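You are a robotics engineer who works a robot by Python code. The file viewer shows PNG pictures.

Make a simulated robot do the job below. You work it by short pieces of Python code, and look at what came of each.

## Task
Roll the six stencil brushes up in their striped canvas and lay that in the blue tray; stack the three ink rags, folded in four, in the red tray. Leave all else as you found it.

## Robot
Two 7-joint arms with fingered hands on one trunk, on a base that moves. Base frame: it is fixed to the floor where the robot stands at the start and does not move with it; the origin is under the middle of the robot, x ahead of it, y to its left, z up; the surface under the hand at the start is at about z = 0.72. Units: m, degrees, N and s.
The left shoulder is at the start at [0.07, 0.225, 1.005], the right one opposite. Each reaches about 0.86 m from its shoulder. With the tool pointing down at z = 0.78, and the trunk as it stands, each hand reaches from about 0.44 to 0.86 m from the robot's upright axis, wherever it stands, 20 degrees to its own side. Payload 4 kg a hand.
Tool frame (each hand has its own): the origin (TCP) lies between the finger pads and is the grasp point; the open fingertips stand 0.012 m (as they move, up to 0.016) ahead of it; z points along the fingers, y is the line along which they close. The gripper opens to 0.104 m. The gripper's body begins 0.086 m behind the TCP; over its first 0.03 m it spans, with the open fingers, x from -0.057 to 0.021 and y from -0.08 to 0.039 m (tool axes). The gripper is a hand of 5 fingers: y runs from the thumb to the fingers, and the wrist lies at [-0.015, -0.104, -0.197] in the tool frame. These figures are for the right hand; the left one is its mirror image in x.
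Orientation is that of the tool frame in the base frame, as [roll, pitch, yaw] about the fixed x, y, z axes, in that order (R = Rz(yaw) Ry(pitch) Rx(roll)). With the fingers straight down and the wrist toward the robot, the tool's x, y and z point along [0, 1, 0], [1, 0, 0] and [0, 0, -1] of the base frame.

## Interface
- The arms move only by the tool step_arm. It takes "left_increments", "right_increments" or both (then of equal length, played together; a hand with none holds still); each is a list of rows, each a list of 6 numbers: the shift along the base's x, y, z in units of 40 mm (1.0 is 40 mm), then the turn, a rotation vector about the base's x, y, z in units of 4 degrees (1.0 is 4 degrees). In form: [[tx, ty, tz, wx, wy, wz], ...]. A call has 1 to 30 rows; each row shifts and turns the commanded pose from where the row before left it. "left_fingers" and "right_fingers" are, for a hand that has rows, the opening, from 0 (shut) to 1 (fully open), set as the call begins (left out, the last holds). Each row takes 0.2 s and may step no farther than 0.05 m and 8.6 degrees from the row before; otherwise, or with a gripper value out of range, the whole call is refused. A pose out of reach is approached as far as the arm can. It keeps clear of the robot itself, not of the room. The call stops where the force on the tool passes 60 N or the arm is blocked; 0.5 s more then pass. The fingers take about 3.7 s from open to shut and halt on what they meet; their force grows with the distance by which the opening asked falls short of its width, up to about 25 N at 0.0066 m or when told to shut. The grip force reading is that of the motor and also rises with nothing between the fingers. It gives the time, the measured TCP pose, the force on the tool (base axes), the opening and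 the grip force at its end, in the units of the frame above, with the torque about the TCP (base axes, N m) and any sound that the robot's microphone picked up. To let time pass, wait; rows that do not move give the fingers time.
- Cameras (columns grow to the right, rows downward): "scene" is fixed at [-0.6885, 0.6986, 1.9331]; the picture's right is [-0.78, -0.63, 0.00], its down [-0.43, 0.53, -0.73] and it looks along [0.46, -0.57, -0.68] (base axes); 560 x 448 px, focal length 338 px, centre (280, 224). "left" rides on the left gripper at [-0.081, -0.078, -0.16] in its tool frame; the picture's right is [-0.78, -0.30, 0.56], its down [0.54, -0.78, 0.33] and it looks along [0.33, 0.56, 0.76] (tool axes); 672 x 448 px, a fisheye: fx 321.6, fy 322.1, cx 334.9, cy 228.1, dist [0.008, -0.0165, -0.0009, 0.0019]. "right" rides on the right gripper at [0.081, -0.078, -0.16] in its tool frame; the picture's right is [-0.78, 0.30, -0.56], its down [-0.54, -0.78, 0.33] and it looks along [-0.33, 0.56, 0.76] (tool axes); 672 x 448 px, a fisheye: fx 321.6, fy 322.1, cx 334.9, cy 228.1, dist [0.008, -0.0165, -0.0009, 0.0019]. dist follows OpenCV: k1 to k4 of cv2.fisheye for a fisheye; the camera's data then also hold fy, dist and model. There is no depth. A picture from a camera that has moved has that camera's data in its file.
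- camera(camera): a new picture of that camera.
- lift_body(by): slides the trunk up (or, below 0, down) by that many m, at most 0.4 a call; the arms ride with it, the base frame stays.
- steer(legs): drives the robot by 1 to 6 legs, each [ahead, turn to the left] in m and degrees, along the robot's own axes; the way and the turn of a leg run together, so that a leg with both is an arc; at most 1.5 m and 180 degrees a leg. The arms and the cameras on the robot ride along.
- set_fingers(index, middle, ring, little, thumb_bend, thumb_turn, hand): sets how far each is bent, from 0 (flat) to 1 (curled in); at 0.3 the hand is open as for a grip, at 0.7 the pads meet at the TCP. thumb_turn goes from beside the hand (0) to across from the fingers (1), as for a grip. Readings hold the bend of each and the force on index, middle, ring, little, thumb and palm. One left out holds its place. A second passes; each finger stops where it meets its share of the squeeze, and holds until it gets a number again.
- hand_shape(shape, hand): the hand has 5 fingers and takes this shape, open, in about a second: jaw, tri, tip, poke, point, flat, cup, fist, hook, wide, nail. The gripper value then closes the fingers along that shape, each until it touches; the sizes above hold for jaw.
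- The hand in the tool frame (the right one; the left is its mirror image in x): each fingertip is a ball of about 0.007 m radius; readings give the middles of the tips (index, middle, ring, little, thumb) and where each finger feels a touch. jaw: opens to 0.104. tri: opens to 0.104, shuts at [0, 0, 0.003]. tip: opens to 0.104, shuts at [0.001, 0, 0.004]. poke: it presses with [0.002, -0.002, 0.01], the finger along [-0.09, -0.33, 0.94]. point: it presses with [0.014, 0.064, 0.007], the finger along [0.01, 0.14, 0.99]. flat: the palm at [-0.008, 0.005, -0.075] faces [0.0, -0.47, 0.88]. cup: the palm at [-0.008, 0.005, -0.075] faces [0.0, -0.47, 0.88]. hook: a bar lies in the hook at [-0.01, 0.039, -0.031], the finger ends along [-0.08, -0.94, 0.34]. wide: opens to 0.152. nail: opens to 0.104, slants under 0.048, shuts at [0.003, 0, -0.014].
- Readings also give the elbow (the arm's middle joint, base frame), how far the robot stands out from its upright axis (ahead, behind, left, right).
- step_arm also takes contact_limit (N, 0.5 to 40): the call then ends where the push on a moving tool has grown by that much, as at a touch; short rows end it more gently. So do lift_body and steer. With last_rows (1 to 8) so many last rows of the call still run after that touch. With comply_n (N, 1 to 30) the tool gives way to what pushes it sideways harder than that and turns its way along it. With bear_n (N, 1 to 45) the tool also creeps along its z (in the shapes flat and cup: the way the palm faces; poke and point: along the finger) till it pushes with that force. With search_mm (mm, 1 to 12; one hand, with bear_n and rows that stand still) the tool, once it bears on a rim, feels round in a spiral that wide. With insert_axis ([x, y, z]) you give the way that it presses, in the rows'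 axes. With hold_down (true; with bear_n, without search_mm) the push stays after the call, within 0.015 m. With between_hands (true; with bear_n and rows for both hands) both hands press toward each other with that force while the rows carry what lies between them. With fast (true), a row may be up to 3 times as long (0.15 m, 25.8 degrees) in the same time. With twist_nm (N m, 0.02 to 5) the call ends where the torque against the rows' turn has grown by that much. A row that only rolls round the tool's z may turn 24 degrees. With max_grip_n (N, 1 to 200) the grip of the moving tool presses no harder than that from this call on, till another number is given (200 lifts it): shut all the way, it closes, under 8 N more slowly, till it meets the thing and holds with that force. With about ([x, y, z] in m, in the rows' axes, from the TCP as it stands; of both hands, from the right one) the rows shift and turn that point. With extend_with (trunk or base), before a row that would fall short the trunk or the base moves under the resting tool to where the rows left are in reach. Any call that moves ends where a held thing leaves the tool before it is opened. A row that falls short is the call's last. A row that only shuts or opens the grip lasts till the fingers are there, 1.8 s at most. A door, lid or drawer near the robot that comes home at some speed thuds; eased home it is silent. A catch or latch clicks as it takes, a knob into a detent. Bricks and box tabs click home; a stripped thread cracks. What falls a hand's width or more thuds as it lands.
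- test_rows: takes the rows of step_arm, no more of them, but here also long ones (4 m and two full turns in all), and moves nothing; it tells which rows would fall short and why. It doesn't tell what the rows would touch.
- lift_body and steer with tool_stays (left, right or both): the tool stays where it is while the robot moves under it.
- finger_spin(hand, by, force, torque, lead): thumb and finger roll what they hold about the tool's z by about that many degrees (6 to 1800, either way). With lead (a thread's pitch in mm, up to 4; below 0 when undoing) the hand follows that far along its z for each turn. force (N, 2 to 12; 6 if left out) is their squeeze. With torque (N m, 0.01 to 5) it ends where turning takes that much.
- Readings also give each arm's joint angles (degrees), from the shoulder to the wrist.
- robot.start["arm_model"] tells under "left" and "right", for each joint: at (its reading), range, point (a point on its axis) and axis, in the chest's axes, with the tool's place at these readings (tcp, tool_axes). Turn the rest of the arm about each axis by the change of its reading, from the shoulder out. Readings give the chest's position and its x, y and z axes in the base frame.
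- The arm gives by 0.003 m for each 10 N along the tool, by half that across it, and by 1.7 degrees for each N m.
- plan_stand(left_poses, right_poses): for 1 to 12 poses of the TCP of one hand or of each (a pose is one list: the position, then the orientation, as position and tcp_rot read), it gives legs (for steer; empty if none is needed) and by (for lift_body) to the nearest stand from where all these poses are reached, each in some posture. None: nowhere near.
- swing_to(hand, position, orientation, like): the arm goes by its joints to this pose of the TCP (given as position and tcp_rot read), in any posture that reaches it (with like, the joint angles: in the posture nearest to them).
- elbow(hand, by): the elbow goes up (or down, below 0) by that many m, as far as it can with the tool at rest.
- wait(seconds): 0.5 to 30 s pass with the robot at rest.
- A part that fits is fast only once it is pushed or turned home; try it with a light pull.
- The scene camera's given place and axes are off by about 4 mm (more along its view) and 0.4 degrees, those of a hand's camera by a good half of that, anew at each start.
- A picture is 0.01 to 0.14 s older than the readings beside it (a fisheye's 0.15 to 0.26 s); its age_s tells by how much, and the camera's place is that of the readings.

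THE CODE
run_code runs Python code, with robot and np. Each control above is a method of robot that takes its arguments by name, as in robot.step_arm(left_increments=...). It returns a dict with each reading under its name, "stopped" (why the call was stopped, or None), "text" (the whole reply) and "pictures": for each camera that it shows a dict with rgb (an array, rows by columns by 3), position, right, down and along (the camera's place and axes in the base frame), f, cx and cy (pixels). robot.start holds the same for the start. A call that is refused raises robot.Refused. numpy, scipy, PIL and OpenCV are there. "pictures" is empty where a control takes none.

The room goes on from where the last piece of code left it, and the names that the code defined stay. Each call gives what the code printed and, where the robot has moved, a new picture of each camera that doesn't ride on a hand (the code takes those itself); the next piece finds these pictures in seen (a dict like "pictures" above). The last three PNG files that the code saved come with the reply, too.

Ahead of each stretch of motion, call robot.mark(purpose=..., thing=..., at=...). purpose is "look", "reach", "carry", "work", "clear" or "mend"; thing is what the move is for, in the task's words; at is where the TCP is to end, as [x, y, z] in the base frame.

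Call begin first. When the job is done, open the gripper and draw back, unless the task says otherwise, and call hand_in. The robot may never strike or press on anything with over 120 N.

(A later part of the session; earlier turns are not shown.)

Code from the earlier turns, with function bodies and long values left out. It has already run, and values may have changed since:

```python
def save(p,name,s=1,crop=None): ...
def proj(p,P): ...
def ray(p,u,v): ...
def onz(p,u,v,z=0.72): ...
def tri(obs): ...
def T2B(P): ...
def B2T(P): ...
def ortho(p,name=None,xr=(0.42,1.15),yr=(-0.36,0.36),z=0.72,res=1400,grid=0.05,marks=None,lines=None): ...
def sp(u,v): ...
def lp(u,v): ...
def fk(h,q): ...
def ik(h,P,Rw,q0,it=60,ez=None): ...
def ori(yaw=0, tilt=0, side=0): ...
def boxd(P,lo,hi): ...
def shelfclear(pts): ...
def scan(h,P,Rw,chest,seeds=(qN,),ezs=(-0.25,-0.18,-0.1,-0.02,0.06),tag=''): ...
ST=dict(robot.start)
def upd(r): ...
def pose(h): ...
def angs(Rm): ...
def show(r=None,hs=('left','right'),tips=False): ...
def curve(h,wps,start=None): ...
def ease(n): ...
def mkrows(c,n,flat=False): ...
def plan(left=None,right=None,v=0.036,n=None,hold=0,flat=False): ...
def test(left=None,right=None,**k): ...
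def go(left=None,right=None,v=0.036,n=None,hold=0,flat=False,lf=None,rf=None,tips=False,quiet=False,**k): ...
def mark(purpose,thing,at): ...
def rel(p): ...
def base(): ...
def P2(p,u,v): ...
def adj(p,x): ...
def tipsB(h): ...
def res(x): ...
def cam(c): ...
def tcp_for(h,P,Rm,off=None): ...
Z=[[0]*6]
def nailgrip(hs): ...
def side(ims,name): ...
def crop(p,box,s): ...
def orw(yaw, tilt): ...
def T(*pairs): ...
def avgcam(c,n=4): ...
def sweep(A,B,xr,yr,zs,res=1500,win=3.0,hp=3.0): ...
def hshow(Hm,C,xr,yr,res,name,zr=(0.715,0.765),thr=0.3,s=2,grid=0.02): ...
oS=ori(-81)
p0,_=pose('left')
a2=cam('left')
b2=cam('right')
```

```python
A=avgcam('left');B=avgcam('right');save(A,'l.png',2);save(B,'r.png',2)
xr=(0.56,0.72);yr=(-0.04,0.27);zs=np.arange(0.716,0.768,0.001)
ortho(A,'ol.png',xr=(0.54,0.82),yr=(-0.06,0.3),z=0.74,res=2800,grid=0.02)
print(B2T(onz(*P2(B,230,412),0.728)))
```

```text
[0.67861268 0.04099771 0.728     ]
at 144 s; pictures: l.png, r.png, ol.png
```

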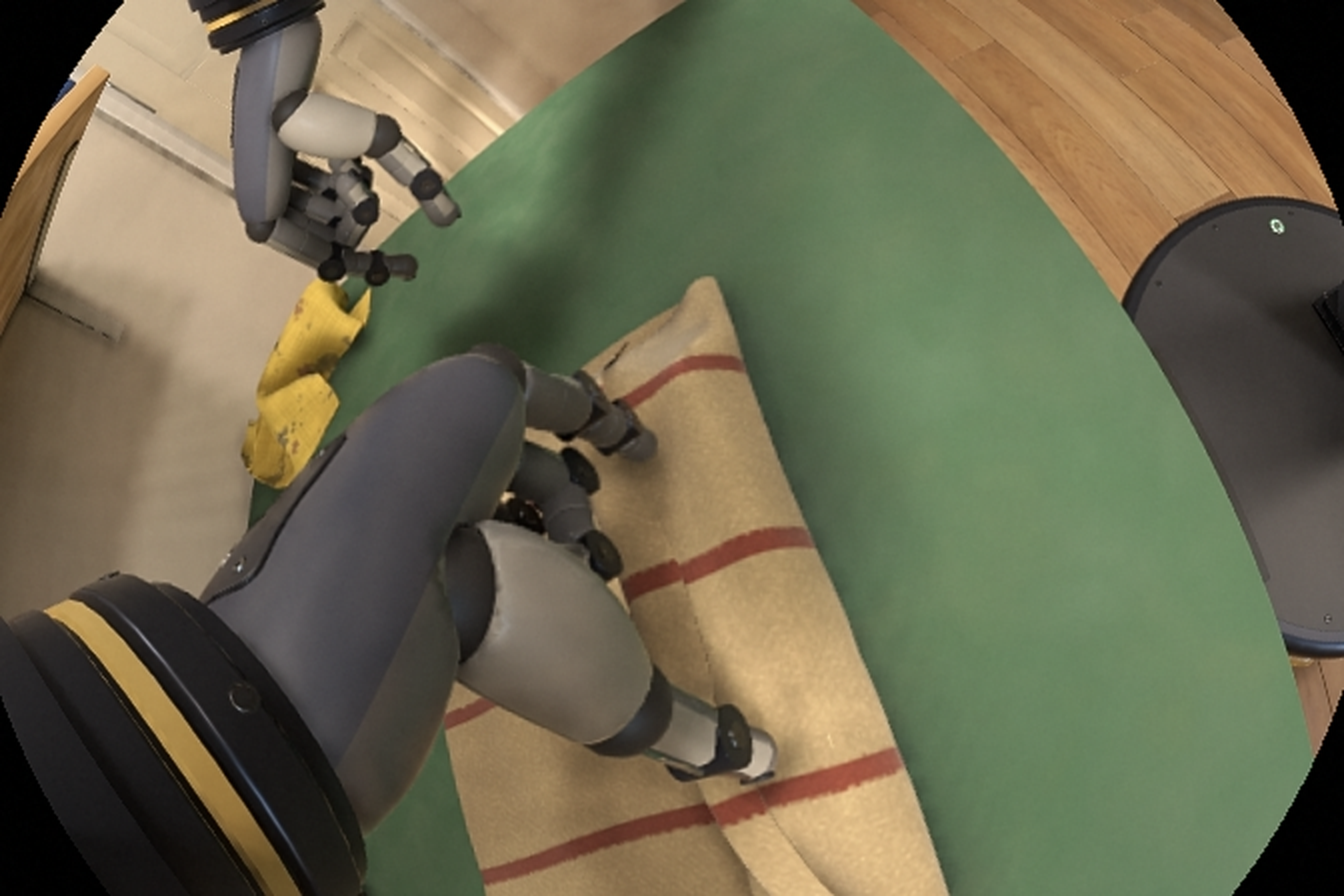

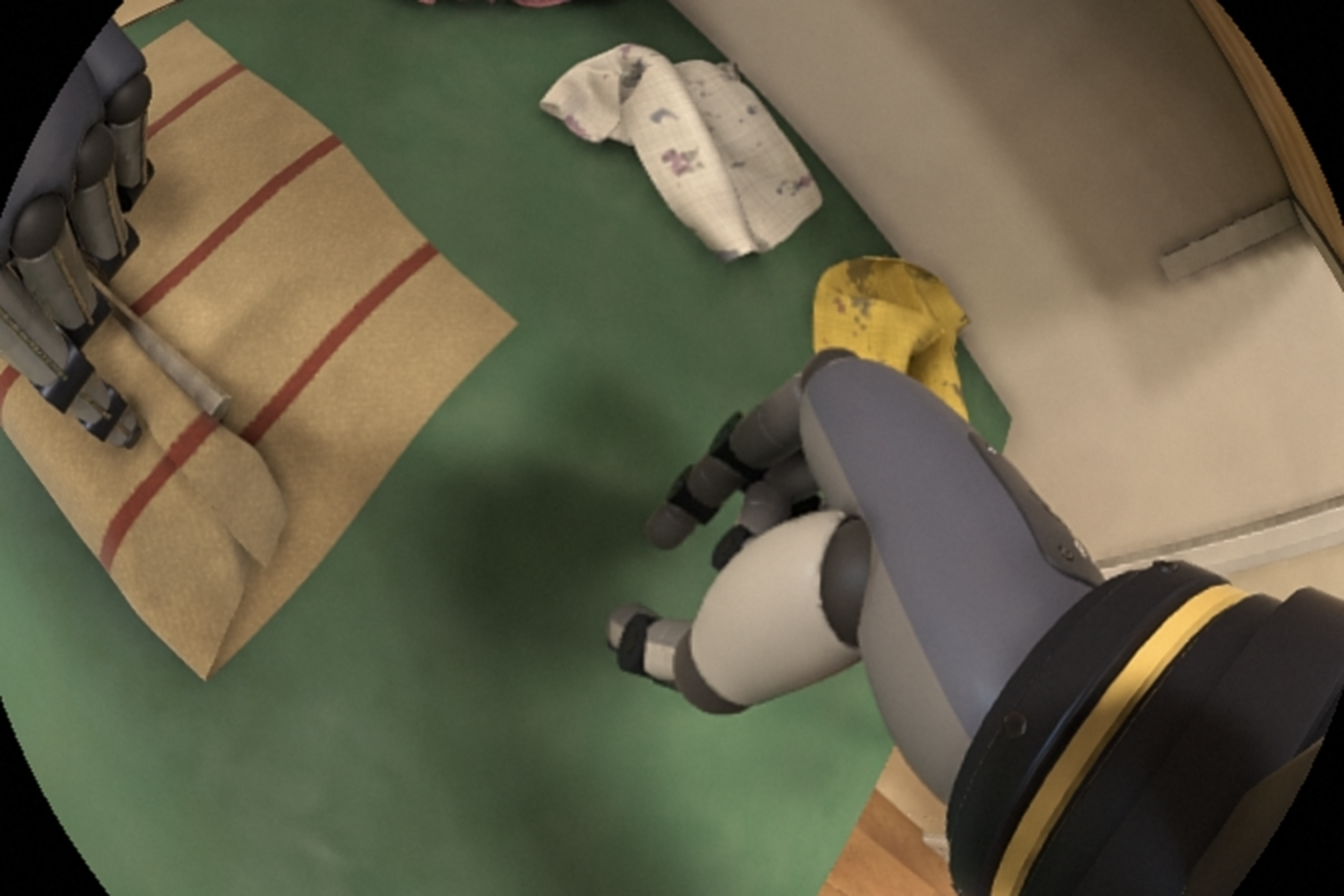

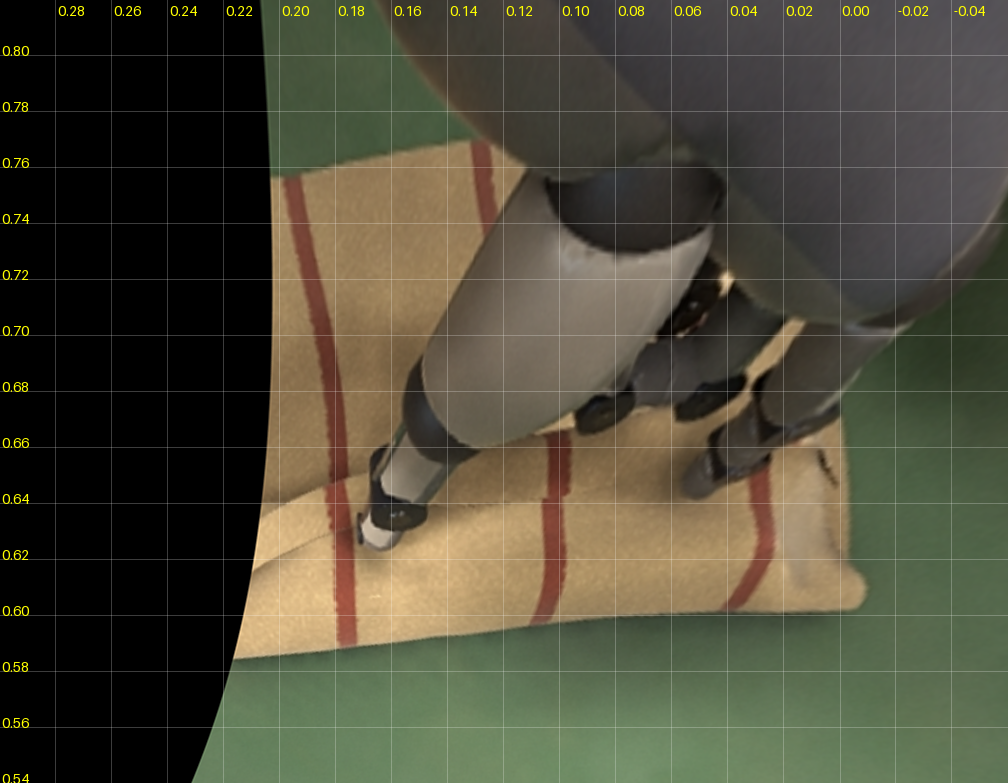

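```python
for nm,q in (('FL',(187,20)),('FR',(517,323)),('s3',(241,67)),('s2',(337,139)),('s1',(434,248))): print(nm,np.round(B2T(onz(*P2(B,*q),0.7215)),4))
pl_,_=pose('left')
oL=ori(-9,-1.5);oR=ori(20,-1.5)
cL=np.array([0.752,0.220,0.75]);cR=np.array([0.770,0.032,0.75])
mark('reach','far edge of the striped canvas',cL)
pL=[(pl_+[0,0,0.02],oS),([0.69,0.17,0.79],ori(-45)),(cL+[0,0,0.025],oL)]
go(pL)
upd(robot.hand_shape(shape='tri',hand='left'));upd(robot.hand_shape(shape='tri',hand='right'))
pL=[(cL,oL)];pR=[(cR+[-0.01,-0.03,0.03],oR),(cR,oR)]
r=test(pL,pR,n=10)
if 'every row is in reach' in r['text']: go(pL,pR,n=10,lf=0.3,rf=0.3,tips=True)
A=avgcam('left',3);B=avgcam('right',3);save(A,'l.png',2)
ortho(A,'ol.png',xr=(0.56,0.84),yr=(-0.06,0.3),z=0.7215,res=2800,grid=0.02);ortho(B,'or.png',xr=(0.56,0.84),yr=(-0.06,0.3),z=0.7215,res=2800,grid=0.02)
```

```text
FL [0.7724 0.2539 0.7215]
FR [ 0.7986 -0.0039  0.7215]
s3 [0.7794 0.1967 0.7215]
s2 [0.7934 0.1234 0.7215]
s1 [0.7931 0.0468 0.7215]
left [0.7523 0.2205 0.7738] [-8.9 -1.4 -0.2] F [2.5, 0.3, -4.2] w 0.0906 gf 0.1 [0.0, 0.0, 0.1, 0.1, 0.1, 0.1] q [ 51  39 -55  94  40 -70  38] elb [0.42 0.45 0.94]
t 147.3
10 rows: every row is in reach
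left [0.7517 0.22   0.7509] [-9.  -1.6  0.3] F [2.9, 0.9, -2.9] w 0.0295 gf 0.0 [0.1, 0.0, 0.0, 0.0, 0.1, 0.0] q [ 50  39 -58  93  39 -67  38] elb [0.42 0.45 0.93]
   tips [[-0.009, 0.0235, 0.004], [0.0089, 0.023, 0.0044], [0.0246, -0.0068, -0.0549], [0.037, -0.0083, -0.0616], [-0.0001, -0.0232, 0.0032]] [0.57, 0.58, 0.95, 0.96, 0.59, 1.0]
right [0.7703 0.0322 0.7494] [20.2 -1.5 -0.1] F [-0.2, -0.4, -0.2] w 0.0321 gf 0.0 [0.0, 0.1, 0.1, 0.0, 0.0, 0.1] q [  73   17  -90   76 -132   56 -131] elb [ 0.51 -0.27  1.  ]
   tips [[0.0089, 0.0219, 0.0045], [-0.0082, 0.0237, 0.0038], [-0.0252, -0.0071, -0.0553], [-0.0351, -0.0081, -0.0616], [0.0, -0.0247, 0.0035]] [0.58, 0.58, 0.95, 0.96, 0.58, 1.0]
t 152.1
at 152 s; pictures: scene, l.png, ol.png, or.png
```

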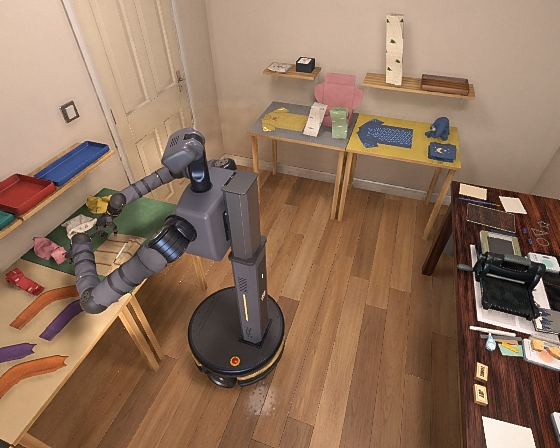

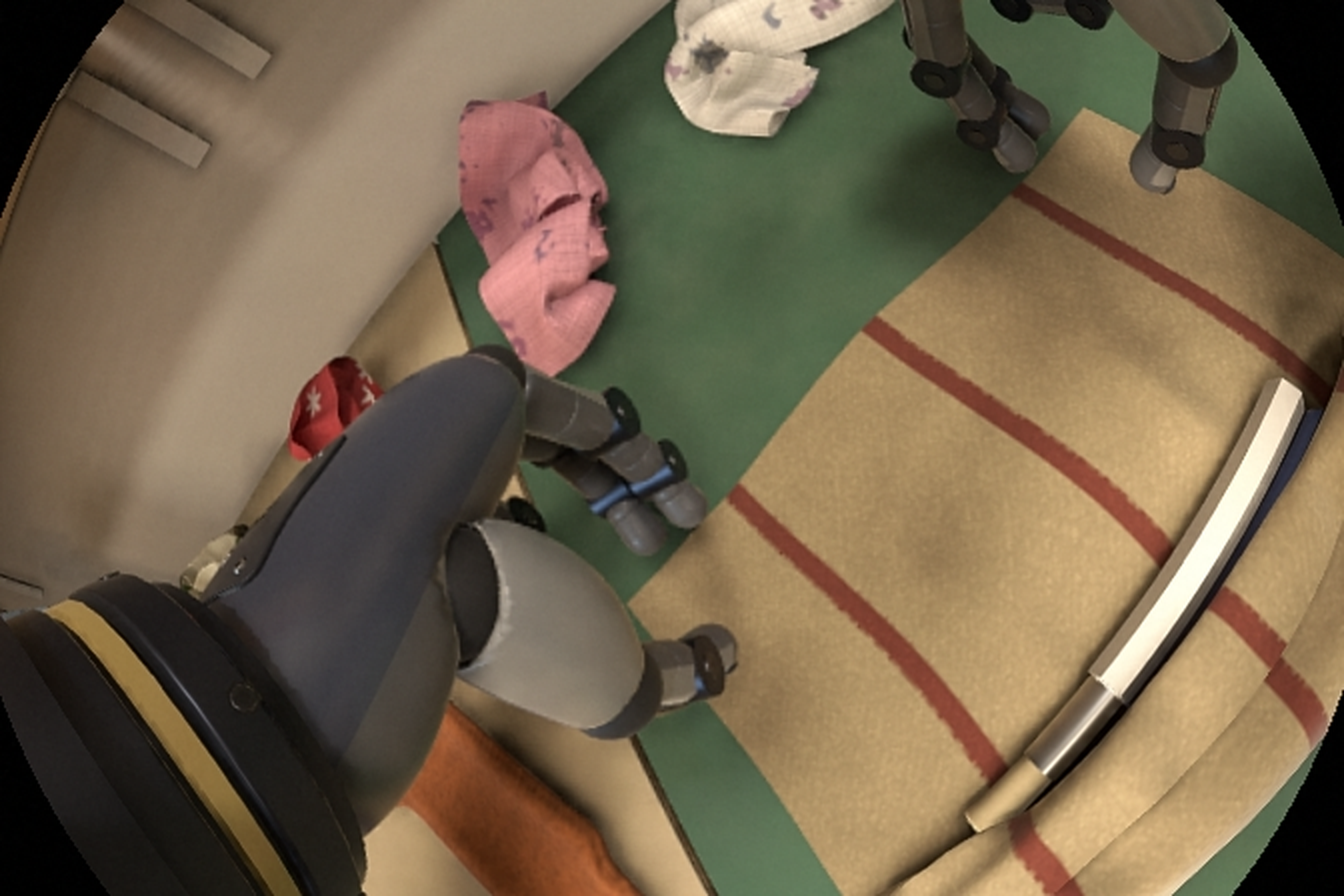

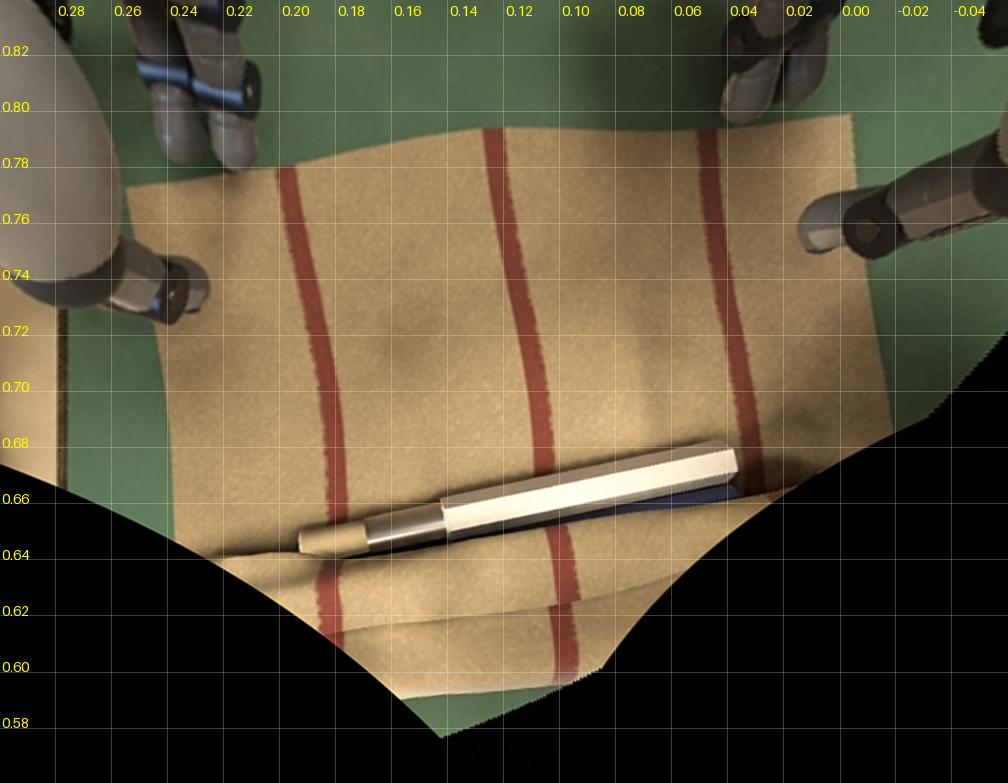

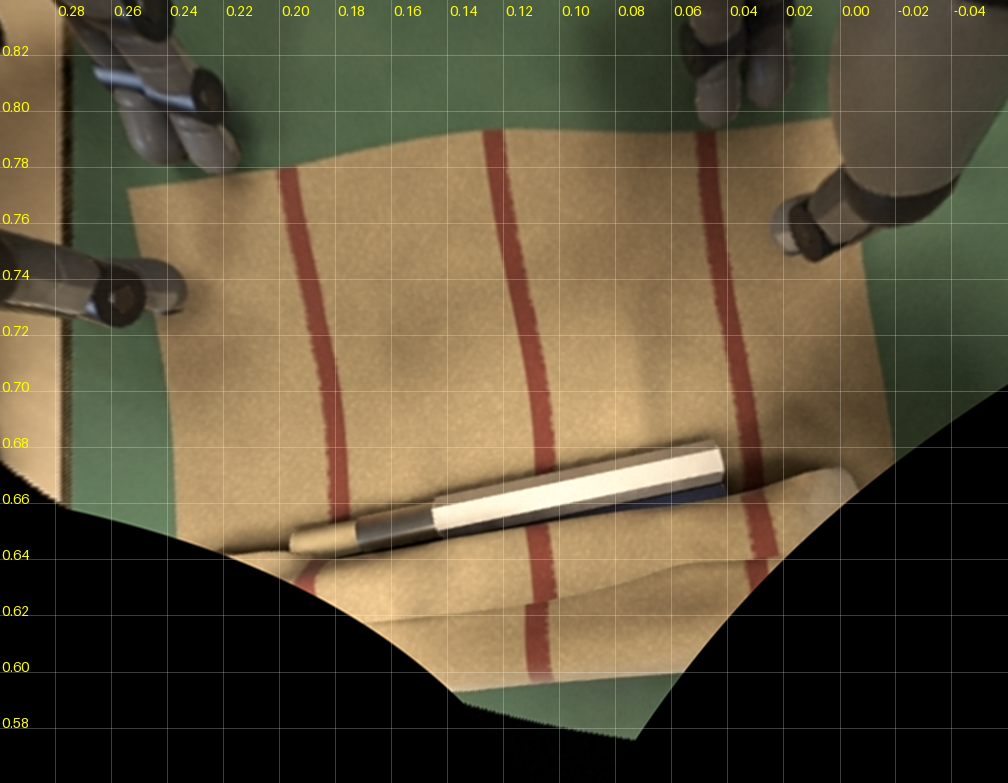

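```python
def fsum(h): f=ST[h+'_finger forces'];return f[0]+f[1]+f[2],f[4]
def press(hs,target=2.5,maxd=0.004):
    d={h:0 for h in hs}
    for i in range(4):
        need=[h for h in hs if sum(fsum(h))<target and d[h]<maxd-1e-6]
        if not need: break
        upd(robot.step_arm(**{h+'_increments':[[0,0,-0.0013/0.04,0,0,0]] for h in need}))
        for h in need:d[h]+=0.0013
    for h in hs: print(h,'pressed',np.round(pose(h)[0],4),ST[h+'_finger forces'],ST[h+'_ft_force'],'extra',d[h])
def shut(hs,N=12,rows=7):
    a={h+'_increments':Z*rows for h in hs};a.update({h+'_fingers':0 for h in hs})
    r=robot.step_arm(**a,max_grip_n=N);show(r,hs,tips=True)
go([([0.748,0.220,0.7295],oL)],[([0.764,0.031,0.7295],oR)],n=4,hold=1)
press(['left','right'])
A=cam('left');B=cam('right')
side([crop(A,(270,210,430,370),4.5),crop(B,(240,210,400,370),4.5)],'l0.png')
shut(['left','right'])
A=cam('left');B=cam('right')
side([crop(A,(270,210,430,370),4.5),crop(B,(60,0,220,160),4.5)],'l.png')
side([crop(B,(235,210,395,370),4.5),crop(A,(460,0,620,160),4.5)],'r.png')
```

```text
left [0.7486 0.2199 0.7327] [-9.  -0.9 -0.3] F [6.0, 5.2, 0.6] w 0.0297 gf 0.1 [0.1, 0.0, 0.1, 0.0, 0.1, 0.1] q [ 48  39 -58  92  37 -64  39] elb [0.41 0.45 0.92]
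right [0.7638 0.0314 0.7323] [20.2 -1.3 -0.1] F [0.4, 1.3, 3.2] w 0.0323 gf 0.1 [0.1, 0.0, 0.0, 0.0, 0.0, 0.0] q [  71   17  -90   76 -134   54 -129] elb [ 0.51 -0.27  0.99]
t 153.2
left pressed [0.749  0.2196 0.7319] [0.1, 0.0, 0.1, 0.0, 0.1, 0.0] [3.9, 4.3, 8.3] extra 0.0052
right pressed [0.7648 0.0313 0.7318] [0.0, 0.1, 0.0, 0.1, 0.0, 0.0] [1.5, -0.8, 10.1] extra 0.0052
left [0.748  0.2179 0.7318] [-9.2 -0.9 -0.4] F [4.4, 1.4, 6.4] w 0.0 gf 12.1 [0.0, 0.0, 0.0, 0.0, 2.4, 0.1] q [ 48  38 -58  92  37 -64  39] elb [0.42 0.45 0.92]
   tips [[-0.0076, 0.0075, 0.0028], [0.0086, 0.0056, 0.0039], [0.0258, -0.0074, -0.0599], [0.0356, -0.0072, -0.0662], [-0.0009, -0.0039, 0.0037]] [0.7, 0.7, 0.98, 0.99, 0.7, 1.0]
right [0.7627 0.034  0.7326] [20.4 -1.1  0.1] F [-1.5, 2.7, 10.0] w 0.0 gf 12.4 [0.1, 0.0, 0.1, 0.0, 0.9, 0.0] q [  71   17  -90   76 -134   54 -129] elb [ 0.51 -0.27  0.99]
   tips [[0.0074, 0.0011, 0.0029], [-0.0114, 0.0008, 0.0042], [-0.0254, -0.007, -0.0599], [-0.0359, -0.0077, -0.065], [-0.0016, -0.0081, 0.0045]] [0.7, 0.71, 0.98, 0.99, 0.7, 1.0]
t 158.2
at 158 s; pictures: scene, l0.png, l.png, r.png
```

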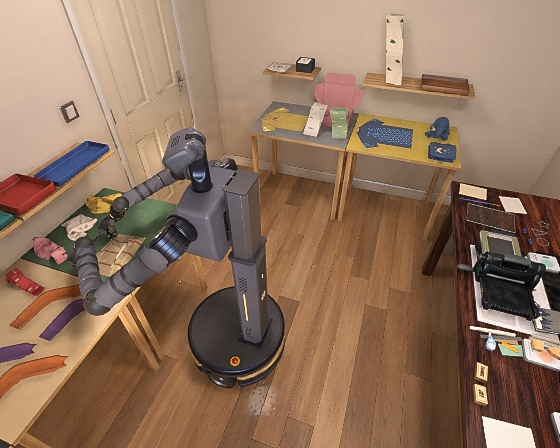

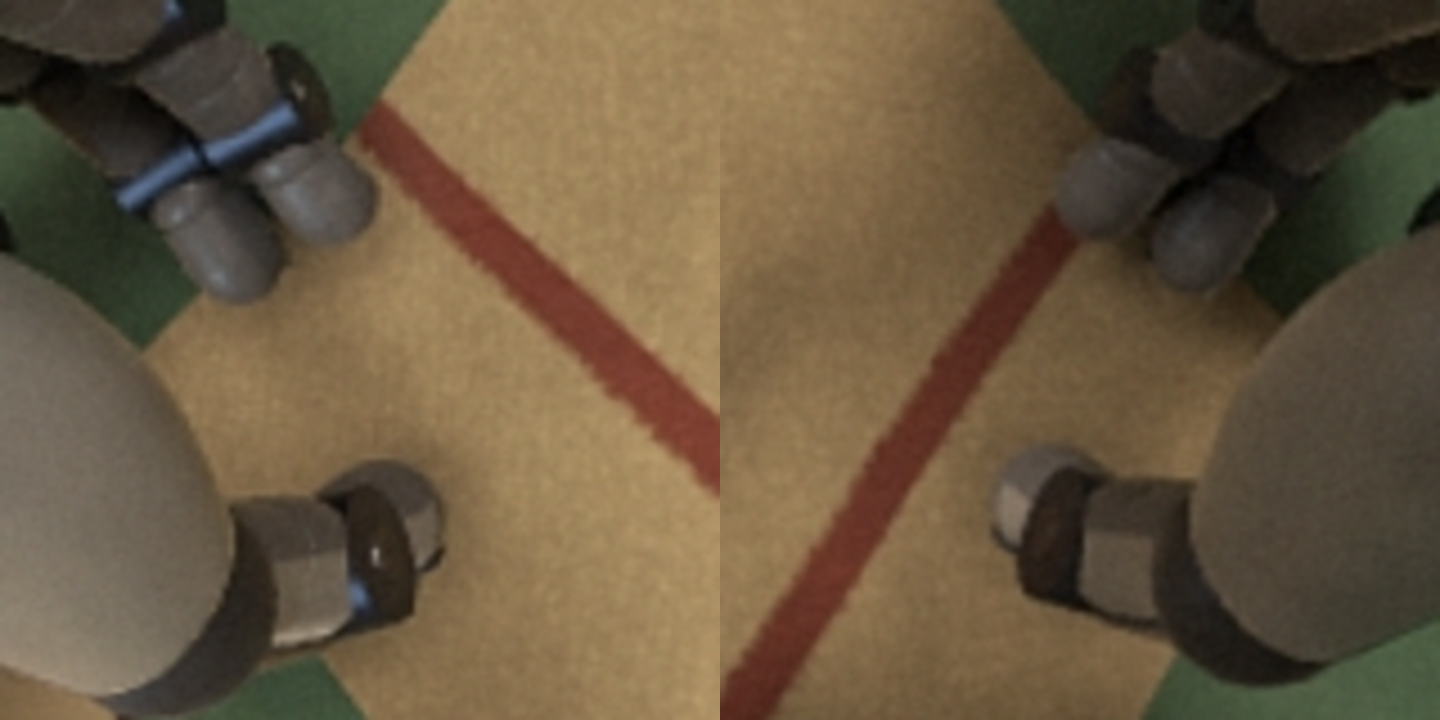

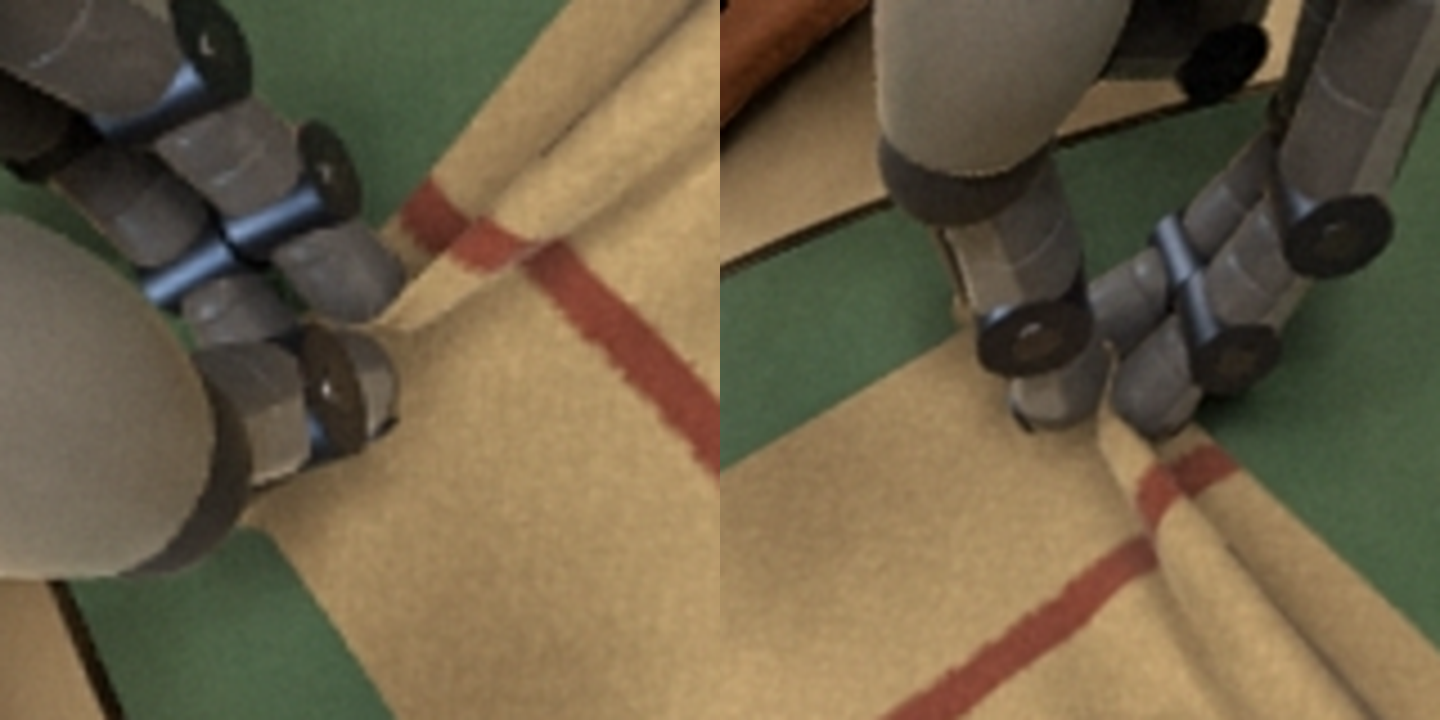

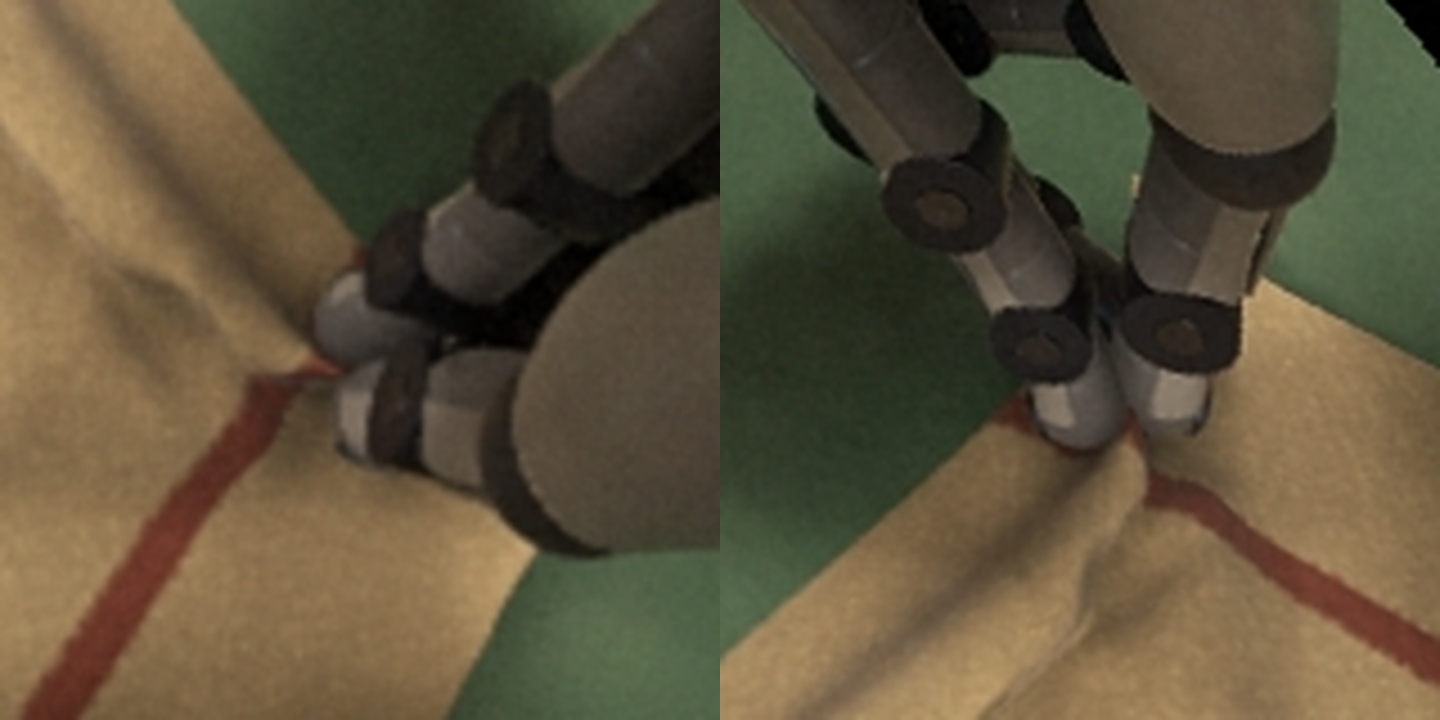

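```python
CMD={'left':(np.array([0.748,0.220,0.7243]),oL),'right':(np.array([0.764,0.031,0.7243]),oR)}
def plan(left=None,right=None,v=0.036,n=None,hold=0,flat=False):
    cs={h:curve(h,w,CMD.get(h)) for h,w in (('left',left),('right',right)) if w is not None}
    Lm=max(c[2][-1] for c in cs.values())
    if n is None:
        n=1
        while Lm*np.diff(np.linspace(0,1,n+1) if flat else ease(n)).max()>v: n+=1
    return {h+'_increments':mkrows(c,n,flat)+[[0]*6]*hold for h,c in cs.items()}
def go(left=None,right=None,v=0.036,n=None,hold=0,flat=False,lf=None,rf=None,tips=False,quiet=False,**k):
    a=plan(left,right,v,n,hold,flat)
    if lf is not None:a['left_fingers']=float(lf)
    if rf is not None:a['right_fingers']=float(rf)
    r=robot.step_arm(**a,**k);upd(r)
    for h,w in (('left',left),('right',right)):
        if w is None: continue
        tgt=np.array(w[-1][0],float);Rt=w[-1][1]
        if not r.get('stopped') and 0.0018<np.linalg.norm(pose(h)[0]-tgt)<0.012 and 'bear_n' not in k: CMD[h]=(tgt,Rt)
        else: CMD.pop(h,None)
    if not quiet or r.get('stopped'): show(r,[h for h,w in (('left',left),('right',right)) if w is not None],tips)
    return r
mark('work','striped canvas',[0.59,0.03,0.74])
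pL=[([0.742,0.219,0.75],oL),([0.71,0.215,0.79],orw(-9,5)),([0.655,0.208,0.805],orw(-9,12))]
pR=[([0.758,0.032,0.75],oR),([0.73,0.028,0.788],orw(20,5)),([0.680,0.021,0.80],orw(20,12))]
r=test(pL,pR,v=0.02)
if 'every row is in reach' in r['text']: go(pL,pR,v=0.02)
A=cam('left');B=cam('right');save(A,'l.png',2);save(B,'r.png',2)
```

```text
9 rows: every row is in reach
left [0.6545 0.2072 0.8055] [-9.3 12.1  1.8] F [6.1, 0.7, -5.1] w 0.0 gf 11.5 [0.0, 0.0, 0.0, 0.0, 0.0, 0.0] q [ 40  51 -56 126  20 -72  56] elb [0.36 0.5  0.93]
right [0.6796 0.0213 0.8011] [20.5 11.4 -4.2] F [0.0, 2.9, -0.7] w 0.0 gf 11.7 [0.0, 0.1, 0.0, 0.1, 0.1, 0.1] q [  72   29  -92  111 -156   70 -108] elb [ 0.49 -0.33  1.  ]
t 160.6
at 161 s; pictures: scene, l.png, r.png
```

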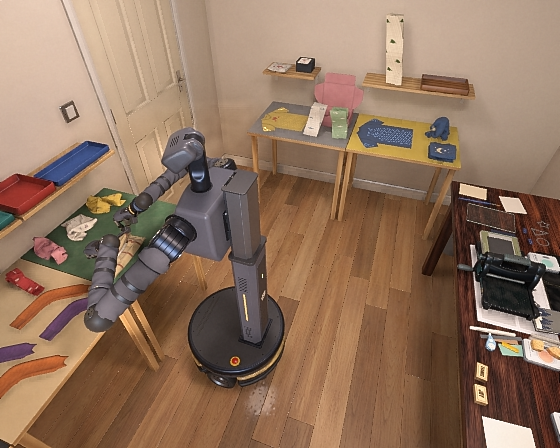

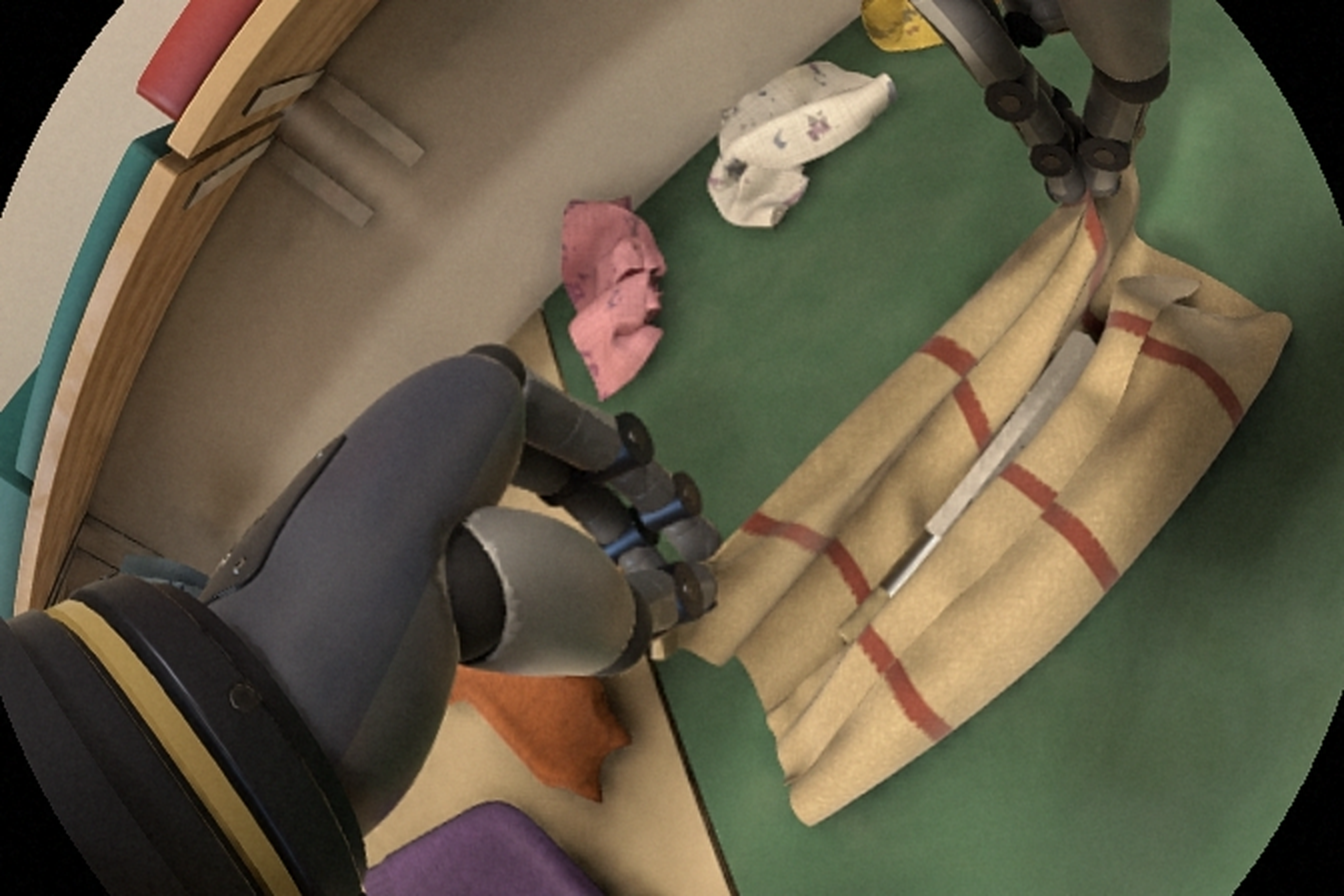

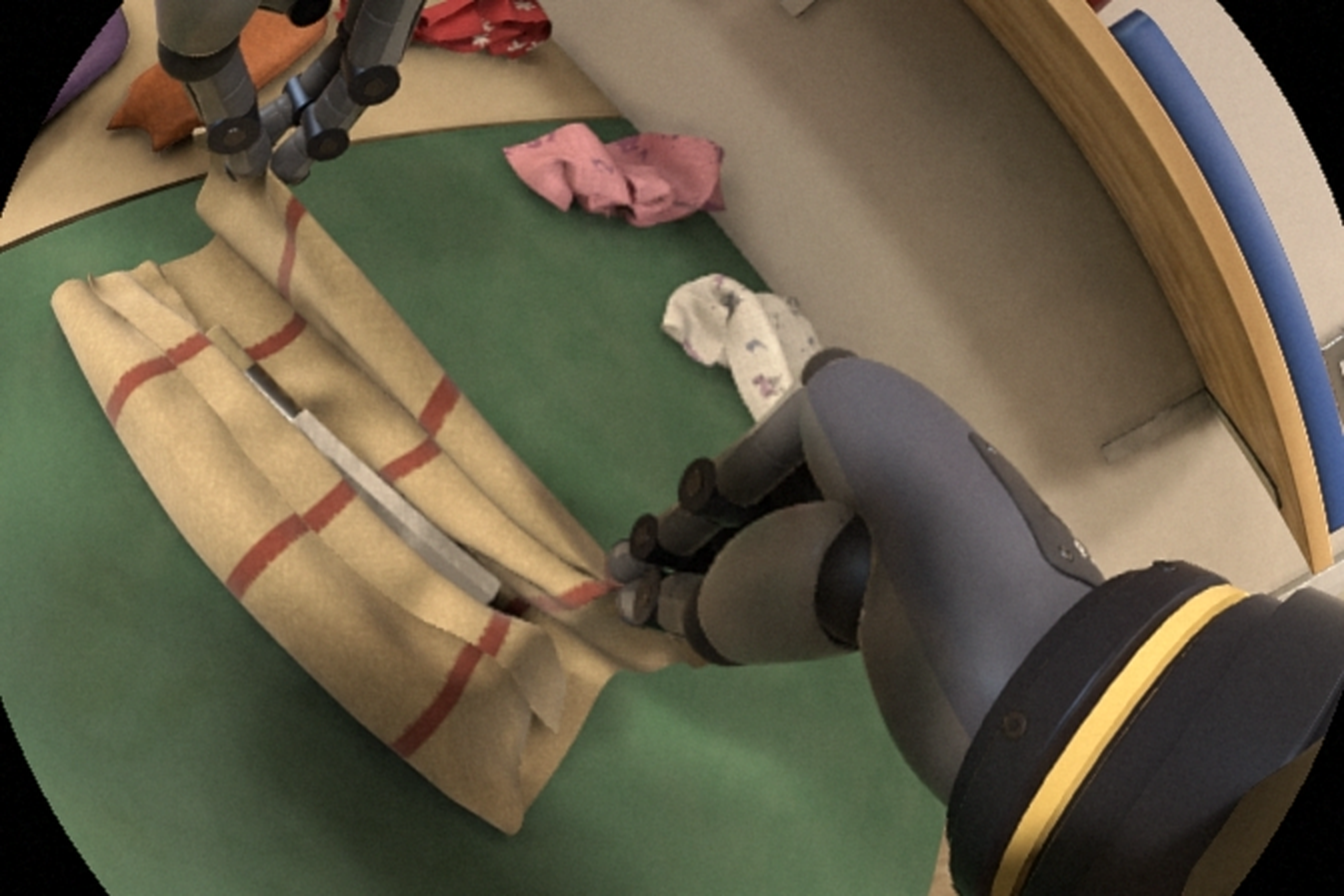

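```python
go([([0.638,0.212,0.817],orw(-9,14))],[([0.660,0.013,0.812],orw(20,14))],n=4)
A=avgcam('left',3);B=avgcam('right',3);save(A,'l.png',2);save(B,'r.png',2)
xr=(0.56,0.74);yr=(-0.04,0.27);zs=np.arange(0.716,0.815,0.001)
Hm,C=sweep(A,B,xr,yr,zs,res=1800)
hshow(Hm,C,xr,yr,1800,'h.png',zr=(0.715,0.815))
```

```text
left [0.6381 0.21   0.8168] [-9.3 13.9  1.8] F [8.4, -4.7, -7.8] w 0.0 gf 11.6 [0.1, 0.1, 0.0, 0.1, 0.1, 0.0] q [ 38  53 -55 130  18 -73  58] elb [0.35 0.51 0.94]
right [0.659  0.0149 0.8125] [20.3 13.2 -4.6] F [-3.2, 8.3, -0.9] w 0.0 gf 11.8 [0.0, 0.0, 0.0, 0.0, 0.0, 0.0] q [  72   31  -92  117 -158   74 -106] elb [ 0.48 -0.34  1.  ]
t 161.8
at 162 s; pictures: scene, l.png, r.png, h.png
```

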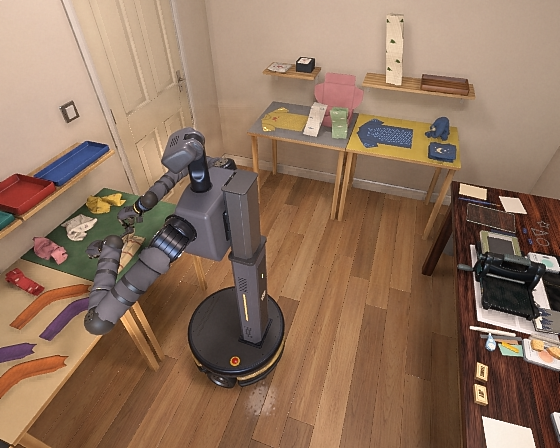

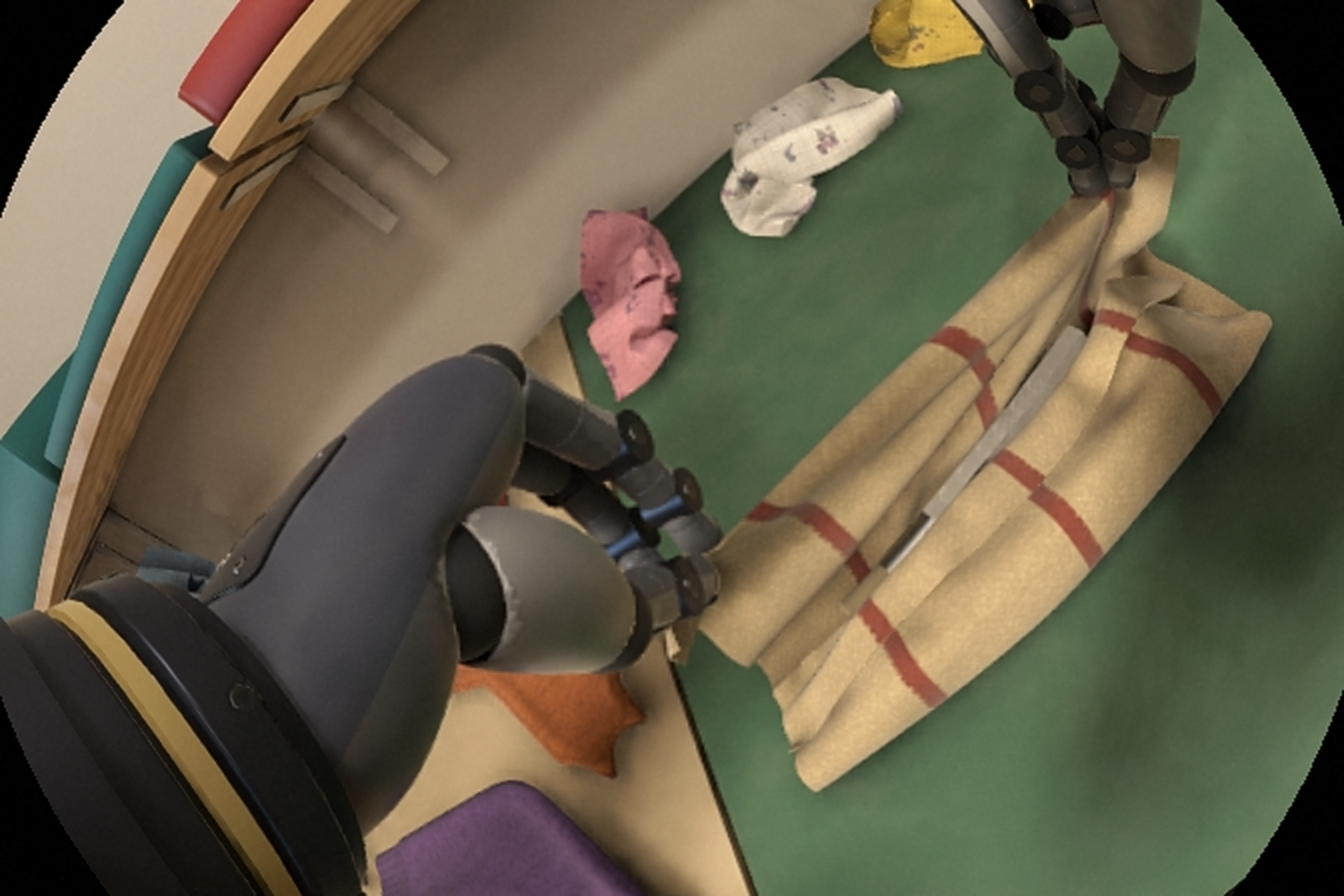

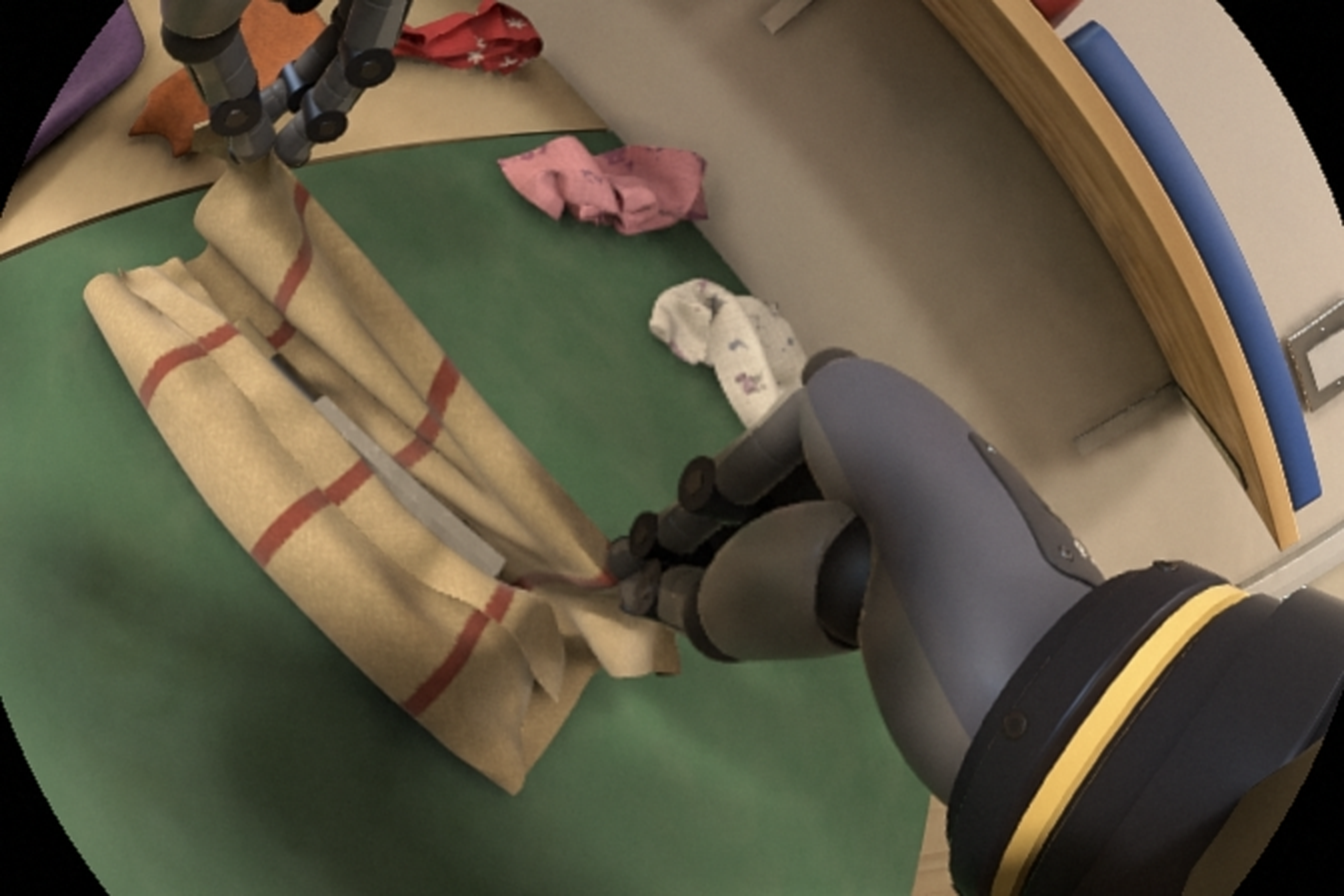

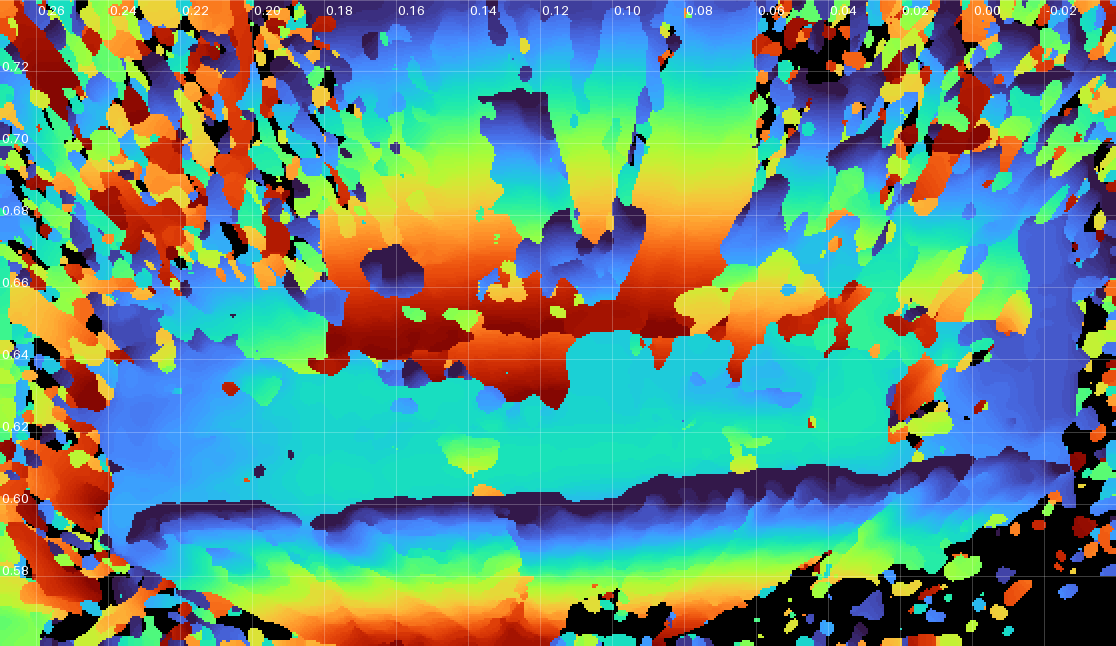

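```python
CMD['left']=(np.array([0.638,0.212,0.817]),orw(-9,14));CMD['right']=(np.array([0.660,0.013,0.812]),orw(20,14))
pL=[([0.605,0.207,0.806],orw(-9,18)),([0.578,0.204,0.775],orw(-9,22)),([0.570,0.203,0.748],orw(-9,24))]
pR=[([0.628,0.015,0.803],orw(20,18)),([0.600,0.012,0.775],orw(20,22)),([0.591,0.011,0.748],orw(20,24))]
r=test(pL,pR,v=0.018)
if 'every row is in reach' in r['text']: go(pL,pR,v=0.018)
A=avgcam('left',3);B=avgcam('right',3);save(A,'l.png',2);save(B,'r.png',2)
```

```text
8 rows: right hand would fall short: row 6, 8 (row 6: joint 3, 5 at its end (1 is at the shoulder); short by 0.017 m and 2.0 degrees; another posture of the arm reaches the last pose; with extend_with the robot looks for a place from which the rows are in reach)
at 162 s; pictures: scene, l.png, r.png
```

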